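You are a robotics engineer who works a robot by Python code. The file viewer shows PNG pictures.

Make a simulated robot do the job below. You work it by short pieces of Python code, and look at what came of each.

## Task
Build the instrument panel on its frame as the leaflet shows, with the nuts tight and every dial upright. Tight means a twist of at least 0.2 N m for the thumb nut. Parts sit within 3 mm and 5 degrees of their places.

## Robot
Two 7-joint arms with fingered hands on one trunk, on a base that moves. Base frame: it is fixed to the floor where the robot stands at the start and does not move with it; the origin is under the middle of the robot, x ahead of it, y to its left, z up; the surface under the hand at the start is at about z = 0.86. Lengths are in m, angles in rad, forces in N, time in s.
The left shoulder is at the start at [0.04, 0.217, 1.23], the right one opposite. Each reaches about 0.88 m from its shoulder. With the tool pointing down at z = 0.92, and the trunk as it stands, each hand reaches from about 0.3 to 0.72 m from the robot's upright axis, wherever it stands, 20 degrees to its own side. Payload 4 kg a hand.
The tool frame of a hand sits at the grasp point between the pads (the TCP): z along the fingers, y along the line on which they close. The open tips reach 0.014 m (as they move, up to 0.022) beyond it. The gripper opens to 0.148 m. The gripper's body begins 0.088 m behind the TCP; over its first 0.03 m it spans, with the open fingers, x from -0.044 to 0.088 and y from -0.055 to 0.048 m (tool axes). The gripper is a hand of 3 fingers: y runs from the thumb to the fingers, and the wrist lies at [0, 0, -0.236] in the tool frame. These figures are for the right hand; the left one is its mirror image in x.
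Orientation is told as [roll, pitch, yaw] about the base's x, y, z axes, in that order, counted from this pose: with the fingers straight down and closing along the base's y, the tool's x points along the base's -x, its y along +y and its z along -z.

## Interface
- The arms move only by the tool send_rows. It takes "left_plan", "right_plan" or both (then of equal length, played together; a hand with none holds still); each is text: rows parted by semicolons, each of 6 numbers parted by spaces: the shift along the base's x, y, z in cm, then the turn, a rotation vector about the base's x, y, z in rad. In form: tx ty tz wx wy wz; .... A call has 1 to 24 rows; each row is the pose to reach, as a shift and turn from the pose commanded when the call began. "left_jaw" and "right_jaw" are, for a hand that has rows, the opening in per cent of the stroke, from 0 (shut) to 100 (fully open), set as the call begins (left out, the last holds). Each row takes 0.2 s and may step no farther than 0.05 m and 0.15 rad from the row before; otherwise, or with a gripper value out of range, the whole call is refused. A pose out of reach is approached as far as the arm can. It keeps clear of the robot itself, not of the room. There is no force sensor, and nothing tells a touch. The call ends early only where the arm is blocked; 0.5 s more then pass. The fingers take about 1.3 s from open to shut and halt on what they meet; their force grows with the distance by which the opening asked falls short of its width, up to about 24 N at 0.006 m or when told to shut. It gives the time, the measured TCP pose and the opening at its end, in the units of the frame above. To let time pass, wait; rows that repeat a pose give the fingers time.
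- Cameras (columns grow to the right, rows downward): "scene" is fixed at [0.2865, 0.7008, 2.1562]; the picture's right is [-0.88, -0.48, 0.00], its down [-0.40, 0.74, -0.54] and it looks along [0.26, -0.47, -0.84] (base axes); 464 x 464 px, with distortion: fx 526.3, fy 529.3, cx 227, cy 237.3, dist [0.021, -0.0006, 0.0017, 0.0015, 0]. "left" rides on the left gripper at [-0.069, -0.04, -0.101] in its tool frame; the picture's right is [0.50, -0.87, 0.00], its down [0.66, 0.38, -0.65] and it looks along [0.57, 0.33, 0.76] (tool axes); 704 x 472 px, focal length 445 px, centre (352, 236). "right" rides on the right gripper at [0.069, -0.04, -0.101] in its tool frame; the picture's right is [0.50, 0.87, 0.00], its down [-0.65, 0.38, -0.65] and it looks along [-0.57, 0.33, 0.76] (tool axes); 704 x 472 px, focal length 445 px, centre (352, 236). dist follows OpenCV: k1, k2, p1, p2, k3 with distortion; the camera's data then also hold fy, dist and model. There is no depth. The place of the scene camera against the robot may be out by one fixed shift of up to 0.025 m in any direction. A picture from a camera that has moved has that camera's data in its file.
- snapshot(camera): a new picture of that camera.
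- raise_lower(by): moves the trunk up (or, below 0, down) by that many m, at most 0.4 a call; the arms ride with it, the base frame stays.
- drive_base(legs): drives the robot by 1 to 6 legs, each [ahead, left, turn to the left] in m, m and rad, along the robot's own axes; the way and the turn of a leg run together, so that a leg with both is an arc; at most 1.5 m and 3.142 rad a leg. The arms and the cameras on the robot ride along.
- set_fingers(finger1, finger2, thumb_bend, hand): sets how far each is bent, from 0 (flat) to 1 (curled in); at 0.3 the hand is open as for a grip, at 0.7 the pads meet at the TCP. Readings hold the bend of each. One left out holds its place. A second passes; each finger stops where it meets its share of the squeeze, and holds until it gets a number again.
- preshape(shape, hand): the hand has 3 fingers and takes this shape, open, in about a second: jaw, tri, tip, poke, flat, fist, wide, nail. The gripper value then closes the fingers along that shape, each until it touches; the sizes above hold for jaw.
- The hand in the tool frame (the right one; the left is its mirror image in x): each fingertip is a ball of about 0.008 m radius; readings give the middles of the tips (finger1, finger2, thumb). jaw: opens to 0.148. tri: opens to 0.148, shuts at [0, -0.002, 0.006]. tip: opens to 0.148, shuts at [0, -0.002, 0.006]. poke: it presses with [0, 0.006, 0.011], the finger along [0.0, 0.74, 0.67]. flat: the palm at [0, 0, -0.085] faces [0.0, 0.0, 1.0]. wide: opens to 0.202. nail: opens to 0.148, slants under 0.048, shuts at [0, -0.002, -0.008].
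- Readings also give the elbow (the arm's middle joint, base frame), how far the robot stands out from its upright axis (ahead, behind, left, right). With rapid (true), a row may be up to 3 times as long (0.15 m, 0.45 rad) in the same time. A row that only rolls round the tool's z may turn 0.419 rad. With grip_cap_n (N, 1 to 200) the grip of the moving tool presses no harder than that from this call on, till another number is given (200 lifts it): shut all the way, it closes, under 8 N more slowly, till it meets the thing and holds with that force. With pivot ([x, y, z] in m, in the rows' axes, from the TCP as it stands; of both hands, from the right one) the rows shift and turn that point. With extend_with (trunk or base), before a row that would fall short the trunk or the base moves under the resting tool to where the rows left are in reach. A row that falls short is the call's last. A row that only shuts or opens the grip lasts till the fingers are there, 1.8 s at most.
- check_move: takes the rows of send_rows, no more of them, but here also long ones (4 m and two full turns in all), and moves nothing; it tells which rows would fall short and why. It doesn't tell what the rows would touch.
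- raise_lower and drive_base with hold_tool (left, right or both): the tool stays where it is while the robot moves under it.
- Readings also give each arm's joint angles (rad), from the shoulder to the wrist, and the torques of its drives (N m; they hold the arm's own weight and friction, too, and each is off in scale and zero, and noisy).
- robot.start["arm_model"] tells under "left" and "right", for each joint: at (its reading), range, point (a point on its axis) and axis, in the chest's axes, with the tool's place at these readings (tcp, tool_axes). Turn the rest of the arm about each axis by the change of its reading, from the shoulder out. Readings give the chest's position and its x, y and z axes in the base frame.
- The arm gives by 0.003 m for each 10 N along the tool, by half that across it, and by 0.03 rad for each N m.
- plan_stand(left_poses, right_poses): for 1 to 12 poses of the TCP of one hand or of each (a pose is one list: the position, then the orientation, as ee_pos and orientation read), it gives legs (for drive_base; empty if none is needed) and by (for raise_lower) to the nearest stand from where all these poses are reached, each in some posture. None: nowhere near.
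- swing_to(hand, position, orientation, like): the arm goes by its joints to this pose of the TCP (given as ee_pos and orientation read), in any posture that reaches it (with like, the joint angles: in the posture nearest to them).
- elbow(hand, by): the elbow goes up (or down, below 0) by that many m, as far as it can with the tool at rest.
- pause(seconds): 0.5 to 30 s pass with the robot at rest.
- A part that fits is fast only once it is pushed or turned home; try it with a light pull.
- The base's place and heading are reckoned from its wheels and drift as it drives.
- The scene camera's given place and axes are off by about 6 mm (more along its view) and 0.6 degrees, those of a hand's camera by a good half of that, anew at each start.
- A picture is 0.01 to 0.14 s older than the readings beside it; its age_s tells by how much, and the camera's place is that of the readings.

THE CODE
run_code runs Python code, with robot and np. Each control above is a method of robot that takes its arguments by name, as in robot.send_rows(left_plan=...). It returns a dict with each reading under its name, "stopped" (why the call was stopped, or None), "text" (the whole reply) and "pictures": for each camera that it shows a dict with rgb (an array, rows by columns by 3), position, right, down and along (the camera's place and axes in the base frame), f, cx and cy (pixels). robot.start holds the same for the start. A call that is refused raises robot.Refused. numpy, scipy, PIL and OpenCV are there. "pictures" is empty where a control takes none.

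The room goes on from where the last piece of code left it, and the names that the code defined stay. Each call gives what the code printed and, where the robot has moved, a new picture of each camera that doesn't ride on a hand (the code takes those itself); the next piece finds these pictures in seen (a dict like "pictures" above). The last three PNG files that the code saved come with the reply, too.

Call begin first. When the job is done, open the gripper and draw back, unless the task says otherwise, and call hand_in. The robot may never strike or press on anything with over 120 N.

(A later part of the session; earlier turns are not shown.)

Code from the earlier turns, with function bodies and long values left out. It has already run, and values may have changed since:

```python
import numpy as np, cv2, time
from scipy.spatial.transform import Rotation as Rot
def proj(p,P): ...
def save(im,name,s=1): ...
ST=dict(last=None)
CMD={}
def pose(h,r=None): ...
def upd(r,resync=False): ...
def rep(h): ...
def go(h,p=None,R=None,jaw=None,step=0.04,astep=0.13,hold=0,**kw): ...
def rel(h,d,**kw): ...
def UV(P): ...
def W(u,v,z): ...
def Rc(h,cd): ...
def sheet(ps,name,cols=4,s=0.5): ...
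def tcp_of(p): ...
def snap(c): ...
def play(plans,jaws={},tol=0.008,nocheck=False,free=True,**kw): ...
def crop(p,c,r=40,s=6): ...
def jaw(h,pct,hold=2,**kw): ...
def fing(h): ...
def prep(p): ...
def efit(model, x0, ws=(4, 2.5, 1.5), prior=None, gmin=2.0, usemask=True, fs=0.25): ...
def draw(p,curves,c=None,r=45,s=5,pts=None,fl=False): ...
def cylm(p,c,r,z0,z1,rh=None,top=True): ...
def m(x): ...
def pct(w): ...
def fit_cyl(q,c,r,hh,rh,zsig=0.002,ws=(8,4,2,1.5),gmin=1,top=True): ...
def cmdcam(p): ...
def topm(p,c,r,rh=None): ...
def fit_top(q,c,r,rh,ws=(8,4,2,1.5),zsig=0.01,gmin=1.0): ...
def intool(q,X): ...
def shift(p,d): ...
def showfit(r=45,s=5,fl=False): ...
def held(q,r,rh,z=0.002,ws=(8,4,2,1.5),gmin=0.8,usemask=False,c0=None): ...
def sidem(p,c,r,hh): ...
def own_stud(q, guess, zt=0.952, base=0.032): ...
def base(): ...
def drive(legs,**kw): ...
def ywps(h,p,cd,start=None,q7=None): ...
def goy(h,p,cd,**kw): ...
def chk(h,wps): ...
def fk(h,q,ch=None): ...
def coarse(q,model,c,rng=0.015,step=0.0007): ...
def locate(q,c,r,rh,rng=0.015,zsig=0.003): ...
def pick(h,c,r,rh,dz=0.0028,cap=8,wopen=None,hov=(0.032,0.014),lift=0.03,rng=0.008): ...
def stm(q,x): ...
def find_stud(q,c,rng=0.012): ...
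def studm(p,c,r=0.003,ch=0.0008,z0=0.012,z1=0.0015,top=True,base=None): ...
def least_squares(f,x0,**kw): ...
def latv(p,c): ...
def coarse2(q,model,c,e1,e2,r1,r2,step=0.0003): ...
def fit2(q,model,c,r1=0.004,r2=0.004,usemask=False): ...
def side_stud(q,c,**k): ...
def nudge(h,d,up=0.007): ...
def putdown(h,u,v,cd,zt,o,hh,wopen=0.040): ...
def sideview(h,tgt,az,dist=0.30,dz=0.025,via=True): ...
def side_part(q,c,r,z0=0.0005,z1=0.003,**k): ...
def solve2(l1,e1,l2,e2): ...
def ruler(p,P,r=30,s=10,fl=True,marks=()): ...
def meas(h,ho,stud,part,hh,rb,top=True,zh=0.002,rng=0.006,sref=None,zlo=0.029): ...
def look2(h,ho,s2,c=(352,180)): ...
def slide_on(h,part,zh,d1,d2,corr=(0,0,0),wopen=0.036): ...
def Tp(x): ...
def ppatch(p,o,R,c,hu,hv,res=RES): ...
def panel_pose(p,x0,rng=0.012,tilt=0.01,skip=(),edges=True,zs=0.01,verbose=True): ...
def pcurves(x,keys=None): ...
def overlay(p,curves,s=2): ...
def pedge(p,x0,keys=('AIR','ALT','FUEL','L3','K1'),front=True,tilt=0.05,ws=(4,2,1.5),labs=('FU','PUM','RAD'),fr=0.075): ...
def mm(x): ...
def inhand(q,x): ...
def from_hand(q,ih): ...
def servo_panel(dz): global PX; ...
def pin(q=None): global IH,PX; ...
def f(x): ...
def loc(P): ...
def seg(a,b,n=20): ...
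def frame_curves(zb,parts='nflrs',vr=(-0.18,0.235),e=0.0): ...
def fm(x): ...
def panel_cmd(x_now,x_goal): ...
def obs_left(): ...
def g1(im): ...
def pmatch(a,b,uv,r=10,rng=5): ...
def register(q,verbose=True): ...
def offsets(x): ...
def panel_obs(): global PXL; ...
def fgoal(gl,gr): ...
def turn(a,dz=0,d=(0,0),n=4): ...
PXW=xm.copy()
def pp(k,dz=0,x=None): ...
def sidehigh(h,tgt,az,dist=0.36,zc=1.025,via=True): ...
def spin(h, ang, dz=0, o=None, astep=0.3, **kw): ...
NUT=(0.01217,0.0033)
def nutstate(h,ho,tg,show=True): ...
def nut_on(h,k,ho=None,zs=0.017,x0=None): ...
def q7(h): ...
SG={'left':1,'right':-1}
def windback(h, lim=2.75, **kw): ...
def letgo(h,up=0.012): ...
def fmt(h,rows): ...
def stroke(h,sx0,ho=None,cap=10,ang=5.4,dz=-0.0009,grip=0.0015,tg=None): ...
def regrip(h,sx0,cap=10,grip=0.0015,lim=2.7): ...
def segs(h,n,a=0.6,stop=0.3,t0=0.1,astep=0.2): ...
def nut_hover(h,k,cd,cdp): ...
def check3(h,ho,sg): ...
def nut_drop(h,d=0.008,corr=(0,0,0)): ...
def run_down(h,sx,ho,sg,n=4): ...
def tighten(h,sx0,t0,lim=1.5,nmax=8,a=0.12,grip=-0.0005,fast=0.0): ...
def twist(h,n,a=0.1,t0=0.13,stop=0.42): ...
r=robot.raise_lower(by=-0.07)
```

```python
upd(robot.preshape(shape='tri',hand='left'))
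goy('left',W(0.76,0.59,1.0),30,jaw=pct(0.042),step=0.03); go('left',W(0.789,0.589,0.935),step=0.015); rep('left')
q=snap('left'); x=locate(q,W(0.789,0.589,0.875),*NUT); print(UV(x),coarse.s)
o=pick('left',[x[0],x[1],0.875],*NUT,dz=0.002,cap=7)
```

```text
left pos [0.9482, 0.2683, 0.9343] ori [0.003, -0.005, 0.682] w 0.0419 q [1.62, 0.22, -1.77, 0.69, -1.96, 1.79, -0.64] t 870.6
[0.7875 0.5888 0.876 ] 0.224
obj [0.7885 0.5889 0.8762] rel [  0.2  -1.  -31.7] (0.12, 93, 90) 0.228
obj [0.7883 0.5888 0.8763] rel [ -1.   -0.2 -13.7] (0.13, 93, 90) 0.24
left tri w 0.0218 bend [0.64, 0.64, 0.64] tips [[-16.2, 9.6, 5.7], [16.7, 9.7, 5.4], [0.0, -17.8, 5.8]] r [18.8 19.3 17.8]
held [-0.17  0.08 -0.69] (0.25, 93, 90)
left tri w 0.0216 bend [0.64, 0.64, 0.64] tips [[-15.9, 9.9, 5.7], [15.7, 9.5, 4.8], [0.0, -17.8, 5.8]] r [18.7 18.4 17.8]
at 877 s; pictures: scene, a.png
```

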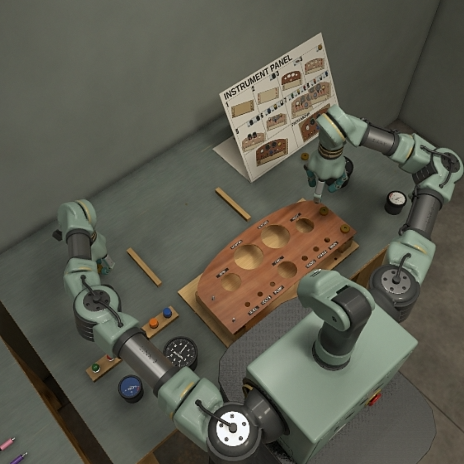

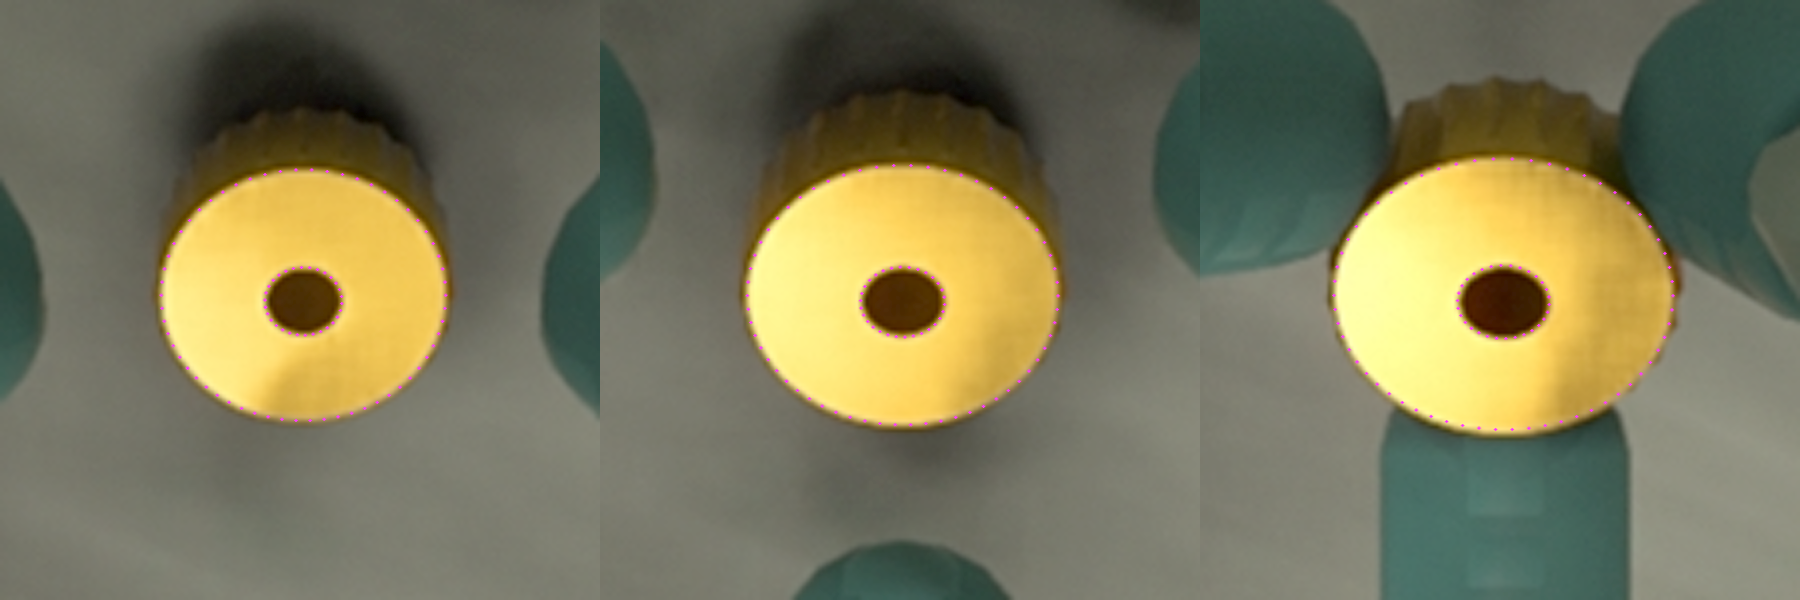

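```python
go('left',CMD['left'][0]*[1,1,0]+[0,0,1.0],step=0.025); go('left',W(0.60,0.52,1.02),step=0.03)
r=robot.raise_lower(by=0.05); upd(r,True); base()
upd(robot.preshape(shape='jaw',hand='right'))
def nut_hover(h,k,cd,cdp,zt=0.0123):
    sg=pp(k,zt)
    goy(h,sg+[0,0,0.06],cdp,step=0.03); go(h,sg+[0,0,0.040],step=0.01)
    q=snap(h); xr=panel_pose(q,PXW,rng=0.006,tilt=0.002); st=find_stud(q,pp(k,zt,xr),0.003); print('stud',UV(st),UV(pp(k,zt,xr)),efit.q)
    sx=held(q,*NUT,z=0); oa=intool(q,sx); print('held',(oa*1000).round(2),efit.q,'nut-stud',UV(sx-st)*1000)
    play({h:spin(h,np.radians(cd-cdp),o=oa,astep=0.14)})
    q=snap(h); st2=find_stud(q,st,0.002); oc=efit.last[0]; sx=held(q,*NUT,z=0); d=sx-st2-[0,0,0.016]
    print('held',(intool(q,sx)*1000).round(2),efit.q,'nut-stud',UV(d)*1000,'lat',round(d@latv(q,st2)*1000,2),UV(latv(q,st2)))
    return sg,d,draw(q,[P for _,P in oc+efit.last[0]],(352,190),75,5)
sg,d,a=nut_hover('left','LN',35,120)
sidehigh('right',sg,-80); ql=snap('right'); print(UV(latv(ql,sg)))
sheet([a,cv2.resize(draw(ql,[],proj(ql,sg+[0,0,0.012]),37,10,fl=True),(750,750))],'b',2,1)
```

```text
base u,v,head [0.1254 0.4045] 0.9 trunk [-0.398, 0.108] [0.576, 0.276, 0.425, 0.629]
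labels ['AIR', 'RPM', 'FU', 'VOL', 'PUM'] rms 0.07 pose [ 0.4579  0.2078  0.9436  0.0223 -0.0014 -0.0004]
stud [0.4136 0.4113 0.9556] [0.4133 0.4119 0.9556] (0.14, 34, 37)
held [1.03 0.33 0.25] (0.28, 85, 90) nut-stud [ 2.  -1.2 40.7]
held [0.8  0.51 0.51] (0.12, 91, 90) nut-stud [ 1.5 -0.7 23.6] lat 1.39 [ 0.5503 -0.835   0.    ]
observer tips [[0.388, 0.15, 0.984], [0.444, 0.241, 1.078], [0.528, 0.174, 0.984]]
[-0.9844 -0.1761  0.    ]
at 895 s; pictures: scene, b.png
```

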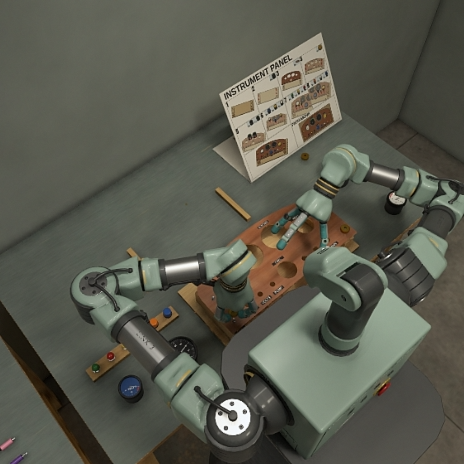

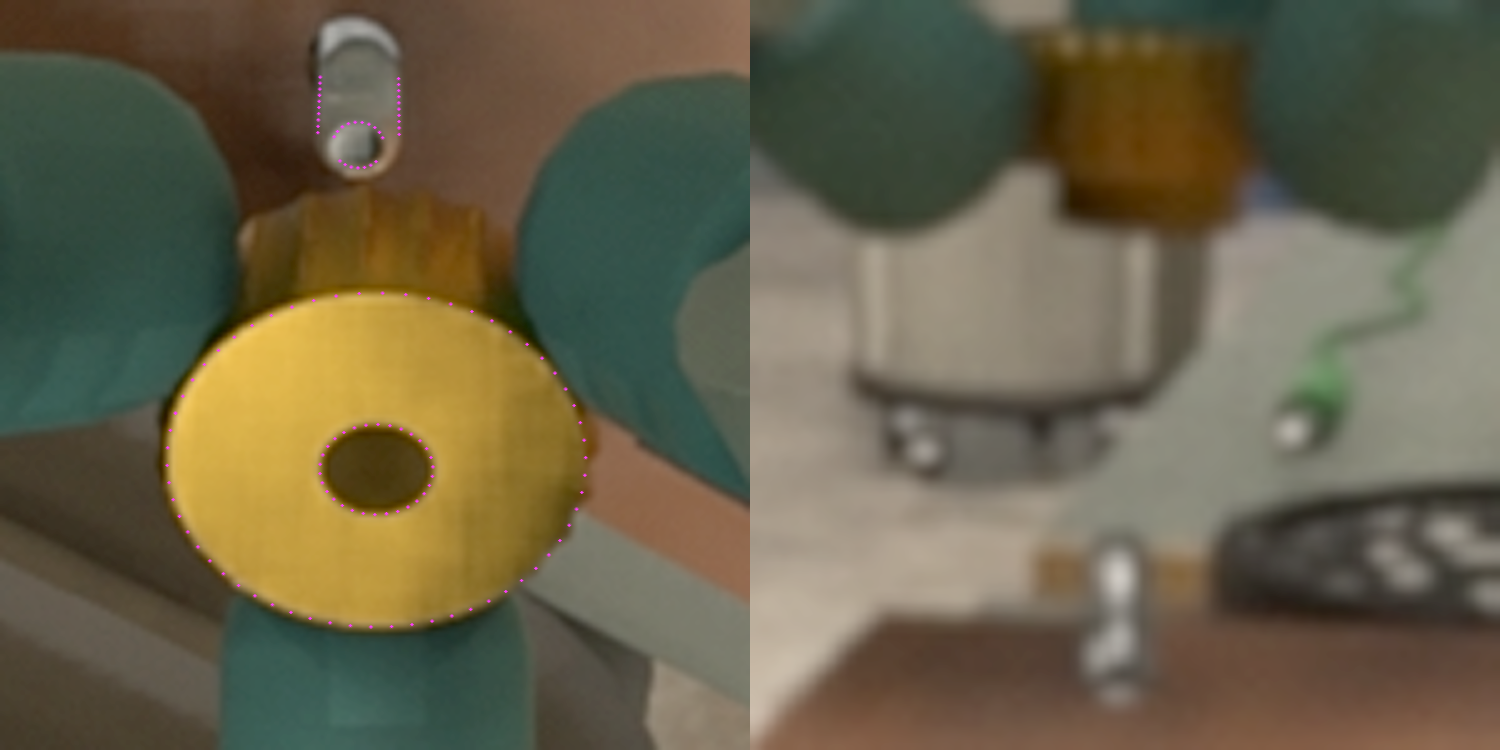

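```python
import inspect
print(pose('left'),pose('right'))
```

```text
(array([0.5373, 0.2354, 0.9956]), array([[-0.721382  , -0.69253417, -0.00210645],
       [-0.69253665,  0.7213823 ,  0.00075023],
       [ 0.001     ,  0.002     , -0.9999975 ]])) (array([0.4884, 0.0091, 1.021 ]), array([[-0.59765442, -0.79017888,  0.13574436],
       [-0.4657608 ,  0.4799916 ,  0.7434211 ],
       [-0.65259181,  0.38108451, -0.65490345]]))
at 895 s; pictures: none, as the robot has not moved
```

```python
nudge('left',W(-0.0025,0.0001,-0.0215)); check3('left','right',sg)
```

```text
held [ 0.05 -0.13 -0.17] (0.16, 93, 90)
at 897 s; pictures: scene, a.png
```

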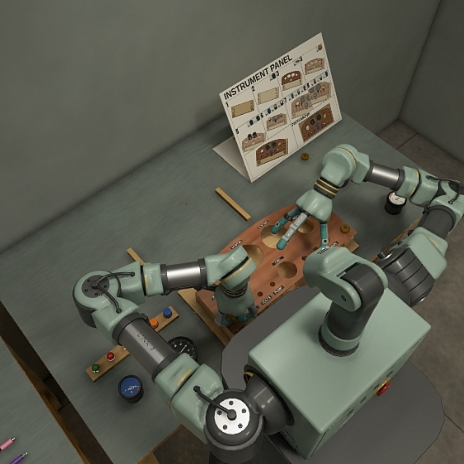

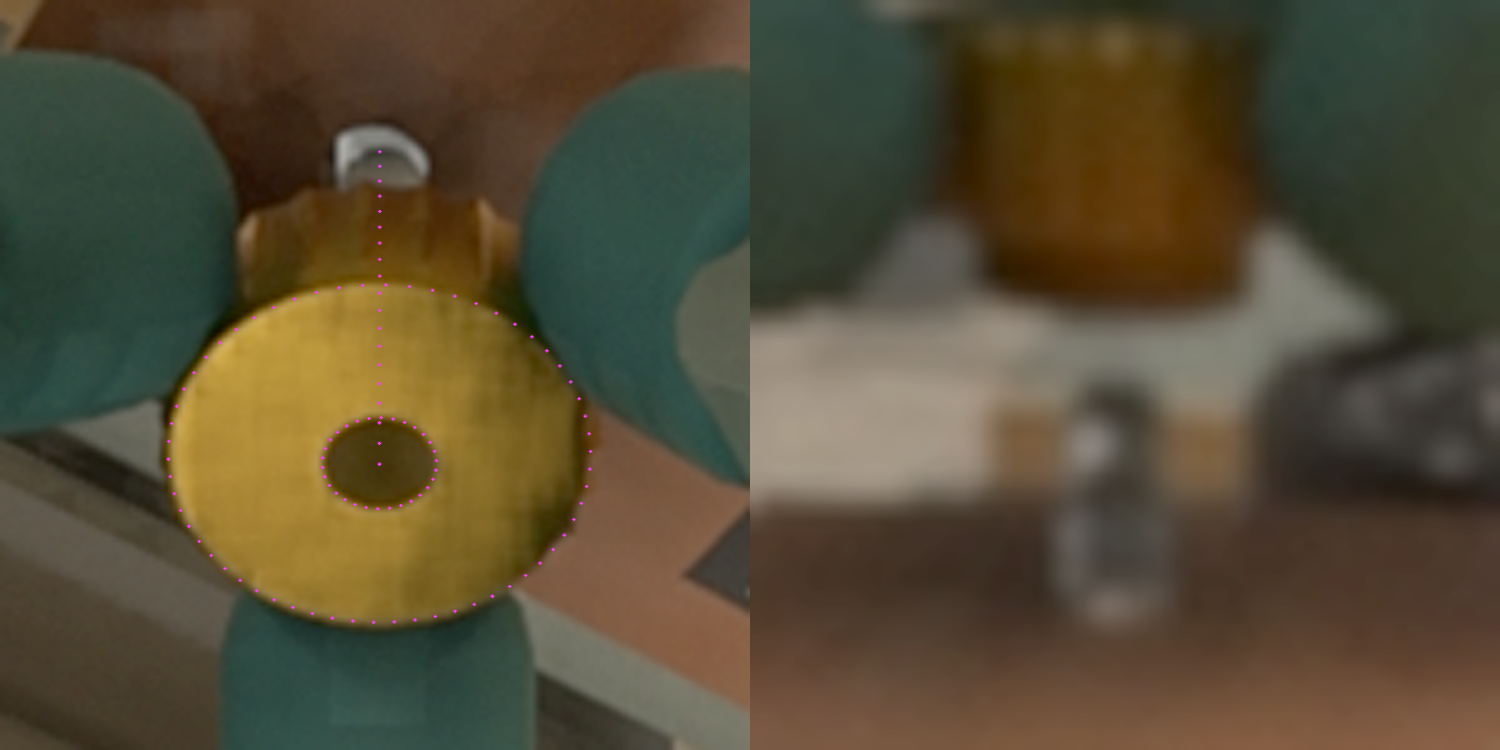

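```python
sx=nut_drop('left',d=0.010)
q=snap('left'); ql=snap('right'); s_=locate(q,np.r_[sx[:2],0.963],*NUT,rng=0.004,zsig=0.002); print(UV(s_),UV(sg),efit.q)
sheet([draw(q,[P for _,P in efit.last[0]],proj(q,s_),75,5),cv2.resize(draw(ql,[],proj(ql,sg),25,15,fl=True),(750,750))],'a',2,1)
print(ST['last']['left_joint torques'],q7('left'))
```

```text
held [ 0.1 -0.1 -0.1] [ 0.1 -0.1 -0.1] lag 0.6 z 0.9645
[0.4121 0.4112 0.9623] [0.4139 0.4119 0.9553] (0.12, 91, 90)
[16.5, -1.32, 5.3, 1.28, -0.01, 0.19, 0.11] 1.049
at 902 s; pictures: scene, a.png
```

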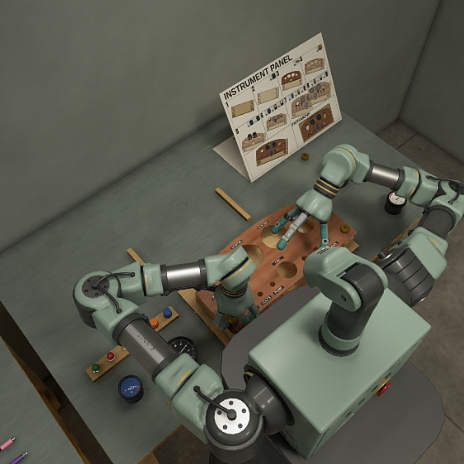

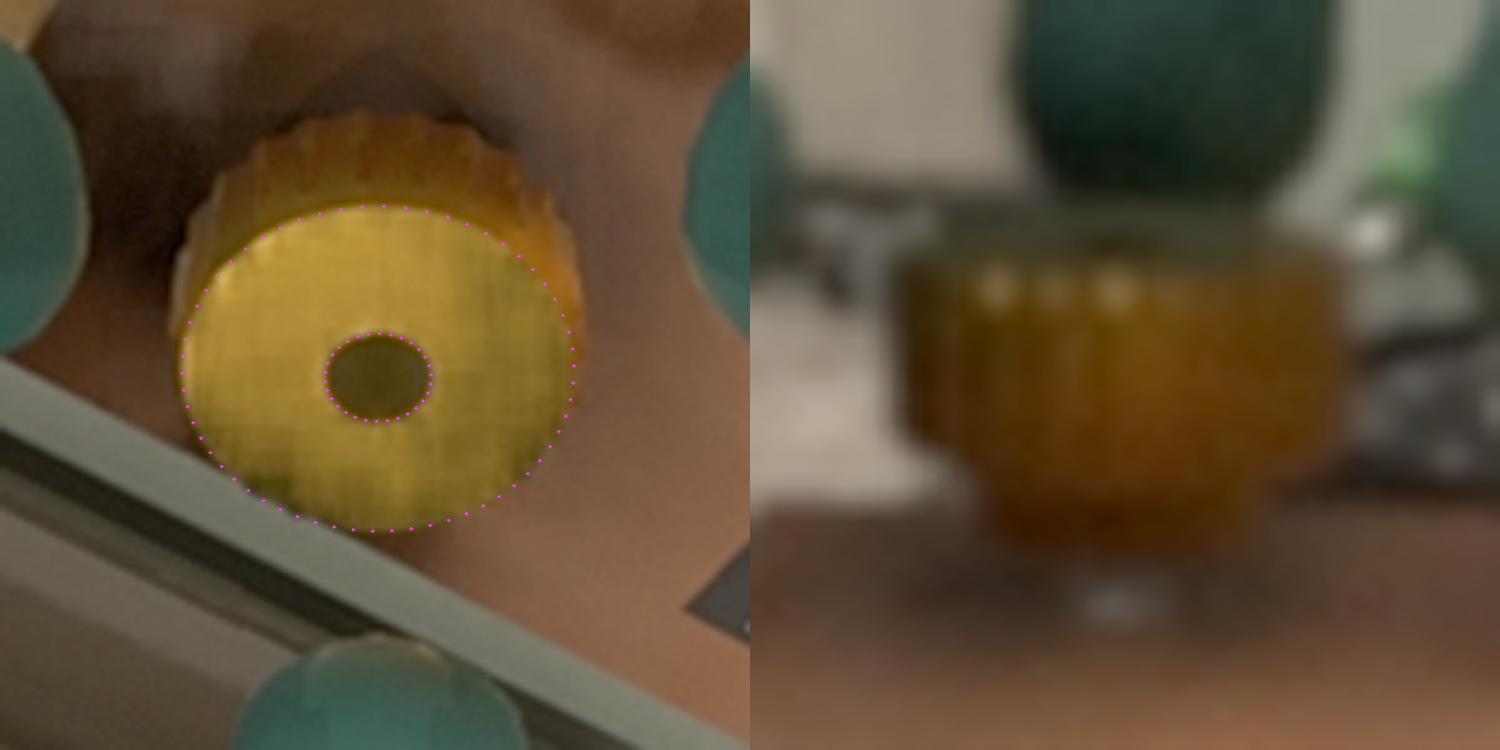

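```python
def stroke(h,sx0,ho=None,cap=7,ang=5.4,dz=-0.0009,grip=0.0005,tg=None,wc=0.013):
    windback(h,2.7)
    im=None
    if ho: ql=snap(ho); im=draw(ql,[],proj(ql,tg),25,10,fl=True)
    q=snap(h); sx=locate(q,sx0,*NUT,rng=0.004,zsig=0.002); d=sx-tcp_of(q)[0]; assert np.hypot(*d[:2])<0.005 and coarse.s>0.08,(d,coarse.s)
    rel(h,[d[0],d[1],d[2]+grip],step=0.004); t0=ST['last'][h+'_joint torques']
    jaw(h,pct(wc),hold=4,grip_cap_n=cap); w=ST['last'][h+'_width']
    q=snap(h); o=intool(q,held(q,*NUT,z=grip)); assert np.hypot(*o[:2])<0.003,o
    play({h:spin(h,-ang,dz=dz,astep=0.25)},free=False)
    q=snap(h); s2=held(q,*NUT,z=grip); print('nut',UV(sx),'w',w,ST['last'][h+'_width'],'held',(o*1000).round(1),'->',(intool(q,s2)*1000).round(1),'z',round(s2[2],4),'tq',t0,ST['last'][h+'_joint torques'],'q7',q7(h))
    return sx,im
sx=run_down('left',s_,'right',sg,n=1)
```

```text
nut [0.4142 0.411  0.9601] w 0.0227 0.0227 held [ 0.  -0.8 -0.3] -> [ 0.5 -0.8 -0.2] z 0.9611 tq [15.12, -2.14, 4.6, 1.4, -0.11, 0.05, 0.17] [16.01, 0.65, 3.52, 0.51, 0.21, 0.24, 0.06] q7 -2.311
at 917 s; pictures: scene, a.png
```

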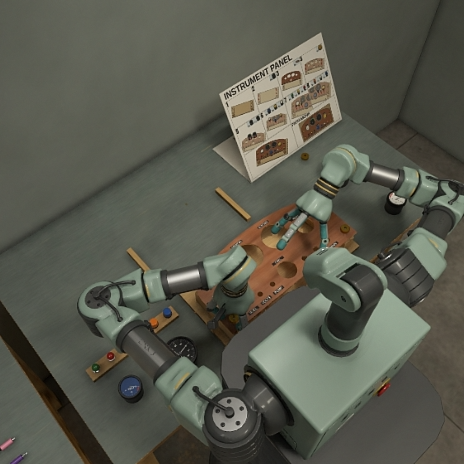

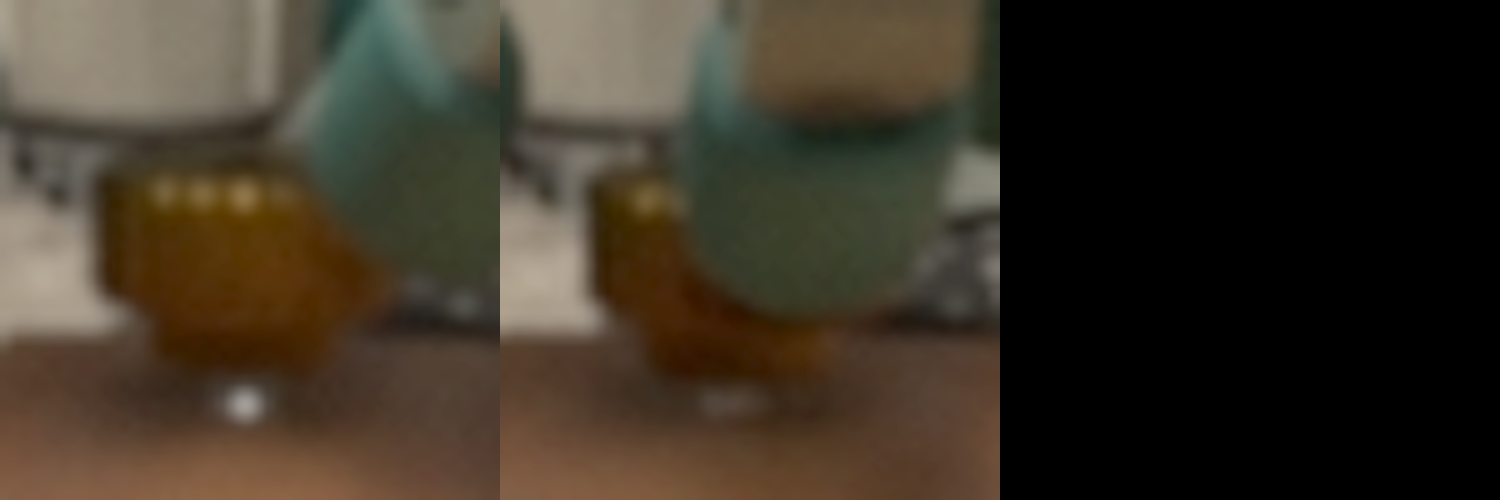

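```python
sx=run_down('left',sx+[0,0,0.001],'right',sg,n=3)
```

```text
nut [0.4141 0.4116 0.9597] w 0.0239 0.0242 held [-0.2 -0.4 -1. ] -> [ 0.2 -1.5 -0.8] z 0.9589 tq [15.34, -1.08, 4.67, 1.96, -0.11, 0.13, 0.18] [16.69, 1.05, 4.17, -0.99, -0.36, -0.03, 0.07] q7 -2.183
nut [0.4139 0.41   0.9584] w 0.0243 0.0224 held [ 0.   0.  -0.7] -> [ 0.2 -1.1 -1.1] z 0.9597 tq [15.47, -0.49, 4.71, 1.61, -0.13, 0.1, 0.19] [15.77, 1.71, 3.76, -1.13, -0.33, -0.17, 0.07] q7 -2.621
nut [0.414  0.4113 0.958 ] w 0.0241 0.0217 held [ 0.1  0.7 -0.5] -> [ 0.3 -0.8 -0.5] z 0.9581 tq [15.55, -0.34, 4.8, 1.05, -0.15, 0.08, 0.15] [15.7, 2.05, 3.71, -0.91, -0.28, -0.16, 0.11] q7 -2.618
at 958 s; pictures: scene, a.png
```

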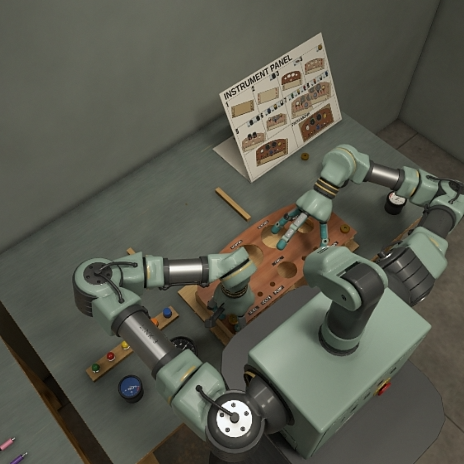

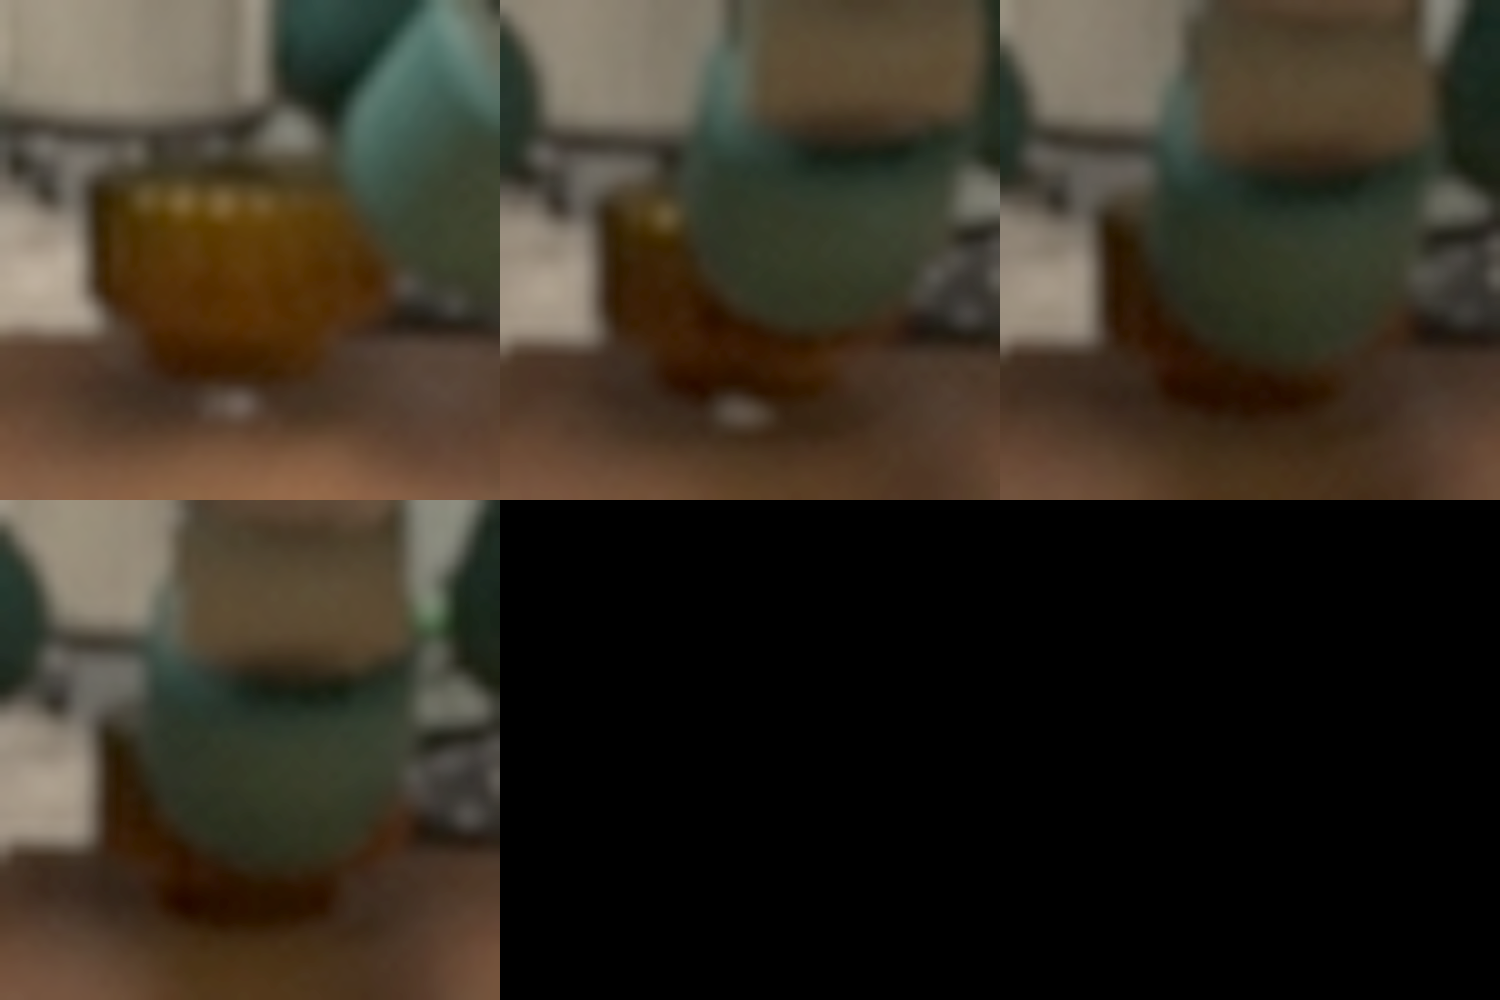

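```python
def regrip3(h,sx0,cap=8,grip=0.0005,lim=2.7,wc=0.012):
    if SG[h]*q7(h)<lim-0.3: windback(h,lim)
    q=snap(h); sx=locate(q,sx0,*NUT,rng=0.004,zsig=0.002); d=sx-tcp_of(q)[0]; assert np.hypot(*d[:2])<0.005 and coarse.s>0.08,(d,coarse.s)
    rel(h,[d[0],d[1],d[2]+grip],step=0.004); jaw(h,pct(wc),hold=4,grip_cap_n=cap)
    q=snap(h); o=intool(q,held(q,*NUT,z=0)); print('nut',UV(sx),'w',ST['last'][h+'_width'],'tq',ST['last'][h+'_joint torques'][6],'held',(o*1000).round(1)); return sx
sx=regrip3('left',np.r_[sx[:2],0.958])
twist('left',18,a=0.25,t0=0.08,stop=0.10)
```

```text
nut [0.4146 0.4101 0.9584] w 0.0204 tq 0.15 held [0.3 0.3 0.4]
2.44 twist -0.0 lag 0 w 0.0207 nut [0.1 0.4 0.3] [-0.43, -0.39] [-16.9   8.2  15.3   8.3   0.3 -18. ]
2.23 twist -0.02 lag -1 w 0.0204 nut [0.  0.8 0.5] [-0.53, -0.19] [-16.9   8.2  14.7   9.3   0.3 -18. ]
2.01 twist -0.03 lag -1 w 0.0204 nut [0.2 0.7 0.8] [-0.44, 0.06] [-16.9   8.2  14.7   9.3   0.3 -18. ]
1.78 twist -0.0 lag 5 w 0.0204 nut [0.1 0.5 0.4] [0.01, 0.07] [-16.3   8.7  14.7   9.3   0.3 -18. ]
1.55 twist -0.02 lag 3 w 0.0197 nut [0.1 1.  0.6] [-0.41, -0.06] [-16.2  10.7  14.7   9.3  -0.1 -16.6]
1.34 twist -0.01 lag 3 w 0.0206 nut [0.1 0.9 0.4] [-0.42, -0.14] [-16.2   8.9  14.7   9.3  -0.1 -16.6]
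1.1 twist -0.01 lag -3 w 0.0207 nut [0.3 1.2 0.3] [-0.51, -0.21] [-16.1   9.5  15.4   9.7  -0.1 -16.6]
0.89 twist 0.02 lag -1 w 0.0199 nut [-0.4  0.7 -1.2] [-0.64, -0.16] [-16.1   9.5  15.4   9.7  -0.1 -16.6]
0.65 twist 0.03 lag 3 w 0.0199 nut [0.5 1.  0.1] [-0.55, -0.3] [-16.1   9.5  15.4   9.7  -0.1 -16.6]
0.42 twist 0.04 lag -2 w 0.02 nut [ 0.6  0.8 -0. ] [-0.58, -0.18] [-15.8  10.4  15.4   9.7  -0.1 -16.6]
0.18 twist 0.05 lag -4 w 0.0202 nut [1.  0.9 0.1] [-0.66, -0.27] [-15.7   9.8  15.4   9.7  -0.1 -16.6]
-0.04 twist 0.06 lag 0 w 0.0195 nut [1.9 1.1 0.7] [0.1, 0.15] [-14.1  10.4  16.8   7.7  -0.7 -15.6]
-0.26 twist 0.03 lag 8 w 0.0193 nut [1.  0.7 0. ] [-0.13, 0.17] [-14.    9.4  15.2   8.3  -0.7 -15.6]
-0.5 twist 0.13 lag 3 w 0.0192 nut [0.8 0.5 0.1] [-0.27, 0.21] [-14.    9.4  14.8   8.6  -0.7 -15.6]
at 984 s; pictures: scene
```

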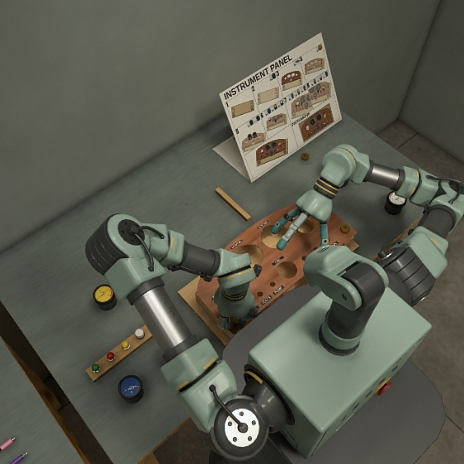

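```python
def firm(h,cap):
    jaw(h,pct(0.012),hold=3,grip_cap_n=cap); q=snap(h); o=intool(q,held(q,*NUT,z=0)); print('cap',cap,'w',ST['last'][h+'_width'],'held',(o*1000).round(1),ST['last'][h+'_joint torques'])
    assert np.hypot(*o[:2])<0.0025
firm('left',12); firm('left',16)
twist('left',6,a=0.1,t0=0.08,stop=0.33)
```

```text
cap 12 w 0.0191 held [1.1 0.5 0.2] [16.66, 1.26, 4.7, -0.31, -0.5, 0.02, 0.03]
cap 16 w 0.0191 held [ 0.9  0.4 -0.4] [17.02, 1.29, 4.75, -0.27, -0.47, -0.01, 0.0]
-0.6 twist 0.15 lag 6 w 0.0192 nut [1.1 0.6 0. ] [-0.12, 0.27] [-14.    9.4  15.    7.8  -0.1 -15.9]
-0.69 twist 0.16 lag 5 w 0.0192 nut [1.4 0.5 0.2] [-0.58, 0.06] [-14.    9.4  15.    7.8  -0.1 -15.9]
-0.78 twist 0.17 lag 9 w 0.0192 nut [1.5 0.5 0.3] [-0.23, 0.15] [-14.    9.4  15.    7.8  -0.1 -15.9]
-0.87 twist 0.18 lag 7 w 0.0195 nut [1.3 0.7 0. ] [-0.52, 0.38] [-14.3   6.4  15.    7.8  -0.1 -15.9]
-0.96 twist 0.02 lag 3 w 0.0192 nut [1.7 1.3 0.6] [-0.77, 0.41] [-14.4   8.3  16.4   6.7   0.  -15. ]
-1.07 twist 0.08 lag 4 w 0.0196 nut [ 1.5 -0.1  0.5] [-0.36, 0.39] [-12.4   8.1  13.6  10.9   0.3 -16.1]
at 992 s; pictures: scene, a.png
```

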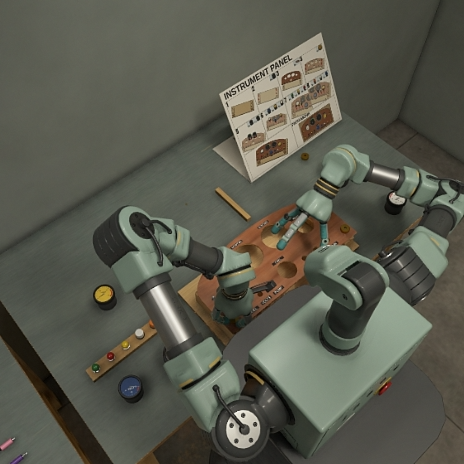

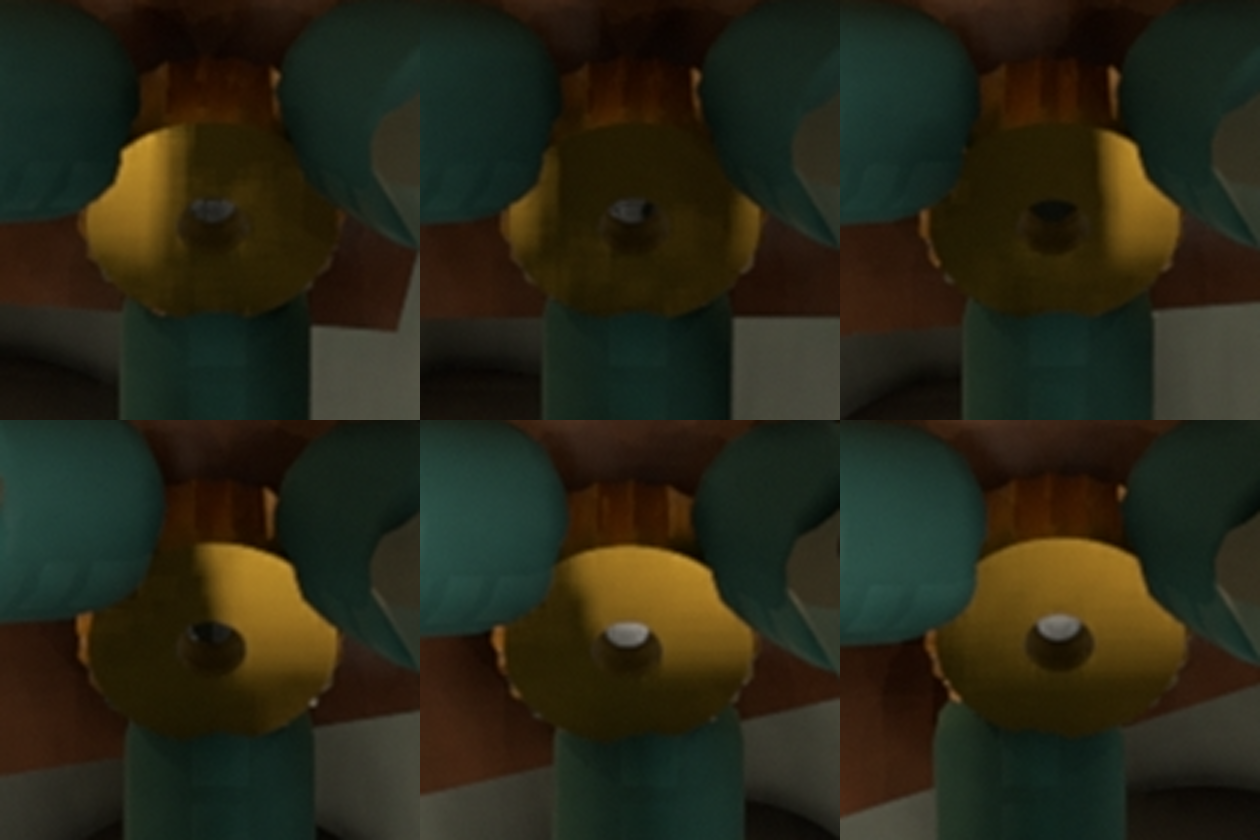

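```python
jaw('left',pct(0.022),hold=2,grip_cap_n=6); letgo('left'); windback('left',2.0)
q=snap('left'); ql=snap('right'); s_=locate(q,np.r_[sx[:2],0.958],*NUT,rng=0.004,zsig=0.002); print(UV(s_),efit.q,coarse.s)
cs=[P for _,P in efit.last[0]]
xr=panel_pose(q,PXW,rng=0.006,tilt=0.002); print(xr, None if xr is None else UV(pp('LN',0.016,xr)))
sheet([draw(q,cs,proj(q,s_),75,5),cv2.resize(draw(ql,[],proj(ql,sg),25,15,fl=True),(750,750))],'a',2,1)
print(ST['last']['left_joint torques'],q7('left'))
```

```text
[0.4121 0.4109 0.9565] (0.13, 89, 90) 0.188
labels ['VOL', 'PUM'] rms 0.0 pose [ 0.4565  0.2072  0.9417  0.021  -0.0027 -0.0012]
[ 0.45646324  0.20722513  0.94170634  0.02096354 -0.00266789 -0.00121057] [0.4122 0.4114 0.9571]
[15.56, 0.48, 4.43, 0.78, -0.15, 0.08, 0.18] 1.805
at 997 s; pictures: scene, a.png
```

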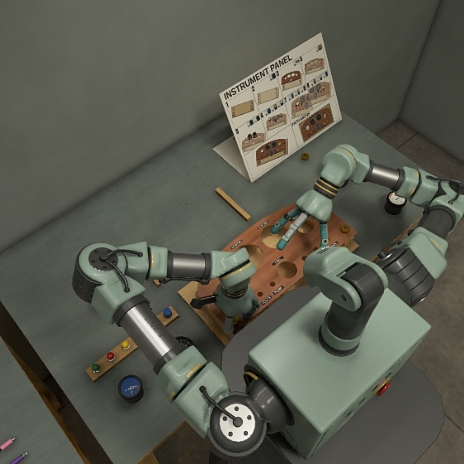

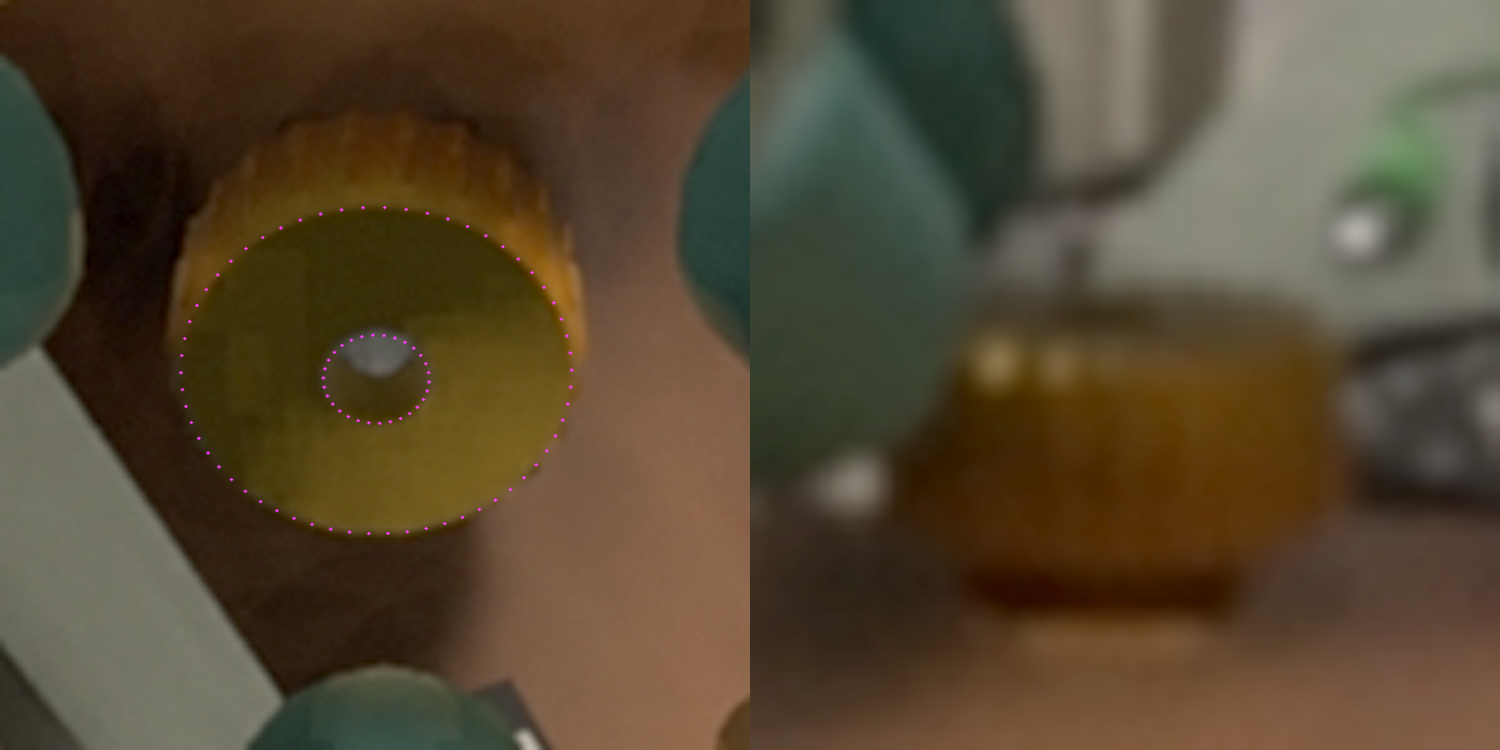

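```python
h='left'
d=np.r_[s_[:2],0.9568]-tcp_of(q)[0]; rel(h,[d[0],d[1],d[2]+0.0005],step=0.004)
jaw(h,pct(0.012),hold=4,grip_cap_n=8); q=snap(h); o=intool(q,held(q,*NUT,z=0)); print('w',ST['last'][h+'_width'],'held',(o*1000).round(1),ST['last'][h+'_joint torques'])
firm(h,12); firm(h,16)
twist('left',6,a=0.06,t0=0.08,stop=0.33)
```

```text
w 0.0148 held [0.4 0.6 0.2] [15.63, 0.04, 4.69, 1.18, 0.25, 0.05, 0.14]
cap 12 w 0.0155 held [0.5 0.6 0.1] [15.39, -0.83, 4.86, 1.24, 0.26, 0.07, 0.16]
cap 16 w 0.0154 held [0.6 0.6 0.2] [15.87, -0.51, 4.91, 1.27, 0.27, 0.07, 0.16]
1.77 twist 0.01 lag 4 w 0.0154 nut [0.6 0.5 0. ] [0.46, -0.29] [-14.    8.8  14.1   6.8  -0.3 -14.1]
1.72 twist 0.08 lag 8 w 0.0154 nut [ 0.5  0.5 -0.2] [-0.1, -0.6] [-13.1   9.1  14.1   6.8  -0.3 -14.1]
1.67 twist 0.14 lag 12 w 0.0155 nut [1.1 0.6 0.3] [-0.34, -0.8] [-13.7   9.2  13.6   5.9  -0.3 -14.1]
1.61 twist 0.18 lag 11 w 0.0151 nut [1.1 0.8 0.6] [-0.1, -0.59] [-13.7   9.2  13.6   5.9  -0.3 -14.1]
1.55 twist 0.2 lag 10 w 0.0152 nut [0.9 0.8 0.4] [-0.06, -0.75] [-14.3   8.4  13.7   7.   -0.3 -14.1]
1.51 twist 0.16 lag 11 w 0.0152 nut [0.3 0.5 0. ] [-0.04, -0.39] [-14.7   7.4  13.1   8.3  -0.3 -14.1]
at 1007 s; pictures: scene, a.png
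```

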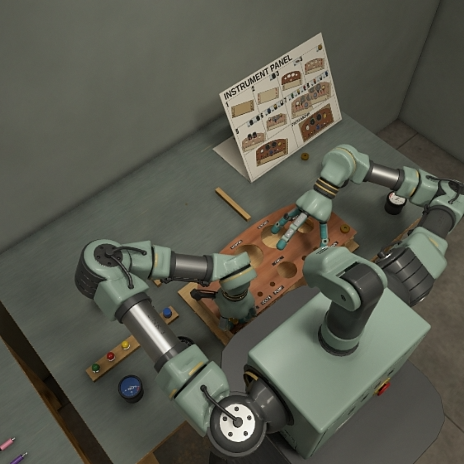

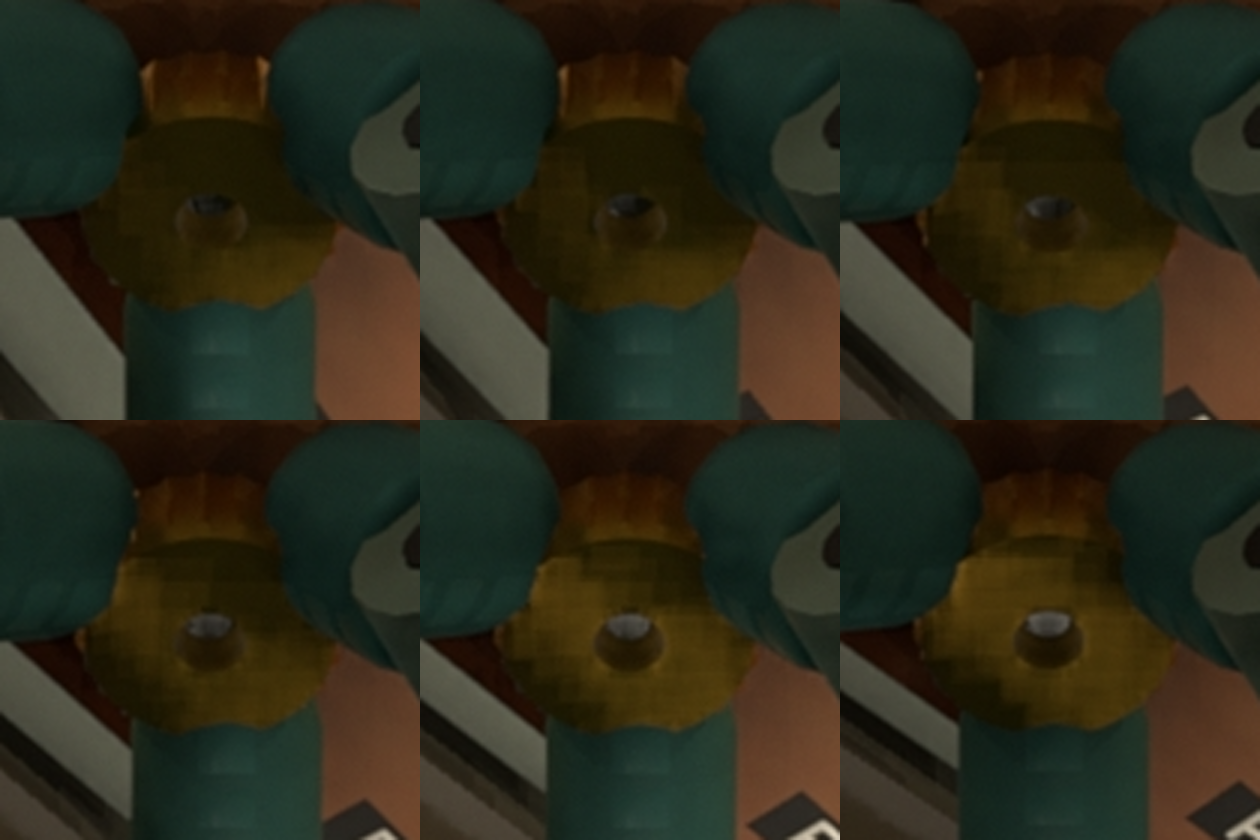

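```python
def unwrap(q,sx):
    p,R=tcp_of(q); cam=np.array(q['position']); a0=np.arctan2(*(cam-sx)[[1,0]])
    A=a0+np.radians(np.linspace(-60,60,960)); Zs=np.linspace(-0.001,-0.011,70)
    P=np.array([[sx+[0.01217*np.cos(a),0.01217*np.sin(a),z] for a in A] for z in Zs]).reshape(-1,3)
    px=np.array(proj(q,P)).reshape(70,960,2).astype(np.float32)
    im=cv2.remap(q['rgb'],px[...,0],px[...,1],cv2.INTER_CUBIC).astype(float)
    return np.clip(im*110/np.percentile(im[:,380:580,0],60),0,255).astype(np.uint8)
def twist2(h,n,a=0.06,t0=0.08,stop=0.36):
    sg_=1 if h=='right' else -1; ims=[]; w0=ST['last'][h+'_width']
    q=snap(h); s=held(q,*NUT,z=0); ims.append(unwrap(q,s))
    for i in range(n):
        play({h:spin(h,-a,astep=0.05)},free=False)
        tq=ST['last'][h+'_joint torques']; t=sg_*(tq[6]-t0); ea=Rot.from_matrix(pose(h)[1]@CMD[h][1].T).as_rotvec()[2]; w=ST['last'][h+'_width']
        q=snap(h); s=held(q,*NUT,z=0); o=intool(q,s); ims.append(unwrap(q,s))
        print(round(q7(h),2),'twist',round(t,2),'lag',round(ea*1000),'w',w,'nut',(o*1000).round(1),tq[4:6],np.array(ST['last'][h+'_fingertips'])[:,:2].ravel()*1000)
        if t>stop or w<w0-0.003 or np.hypot(*o[:2])>0.0028: break
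    save(np.vstack(ims),'a')
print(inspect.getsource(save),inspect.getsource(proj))
twist2('left',6,a=0.05)
```

```text
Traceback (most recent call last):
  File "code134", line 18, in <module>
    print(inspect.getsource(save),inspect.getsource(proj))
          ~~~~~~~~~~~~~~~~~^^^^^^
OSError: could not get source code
at 1007 s; pictures: none, as the robot has not moved
```

```python
q=snap('left'); print(q.keys()); print(np.array(proj(q,np.array([[0.5,0.2,0.95],[0.5,0.21,0.95]]))).shape)
save(unwrap(q,held(q,*NUT,z=0)),'a')
```

```text
dict_keys(['position', 'right', 'down', 'along', 'f', 'cx', 'cy', 'age_s', 'rgb', 'h', 'tcp', 'cmd', 'tips', 'raw'])
(2, 2)
at 1007 s; pictures: a.png
```

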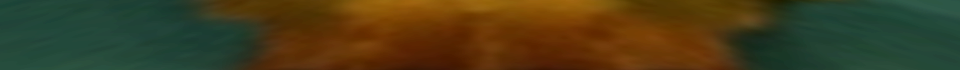

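```python
twist2('left',6,a=0.05)
```

```text
1.45 twist 0.23 lag 7 w 0.0153 nut [0.5 0.8 0.2] [-0.35, -0.2] [-14.7   7.4  13.3   8.7  -0.3 -14.1]
1.41 twist 0.23 lag 12 w 0.0153 nut [0.3 0.6 0. ] [-0.06, -0.5] [-14.7   7.4  13.3   8.7  -0.3 -14.1]
1.36 twist 0.15 lag 11 w 0.0153 nut [0.5 0.9 0.5] [-0.47, -0.25] [-14.7   7.4  13.3   8.7  -0.3 -14.1]
1.3 twist 0.25 lag 4 w 0.0152 nut [0.1 1.2 0.4] [-0.54, -0.38] [-15.9   9.5  13.3   8.7  -0.3 -14.1]
1.26 twist 0.22 lag 9 w 0.0148 nut [0.  1.  0.8] [-0.13, -0.42] [-15.9   9.5  13.3   8.7  -0.3 -14.1]
1.22 twist 0.16 lag 8 w 0.0156 nut [-1.5  0.9  0.4] [-0.11, 0.5] [-16.1   9.2  12.3   7.7  -0.3 -14.1]
at 1013 s; pictures: scene, a.png
```

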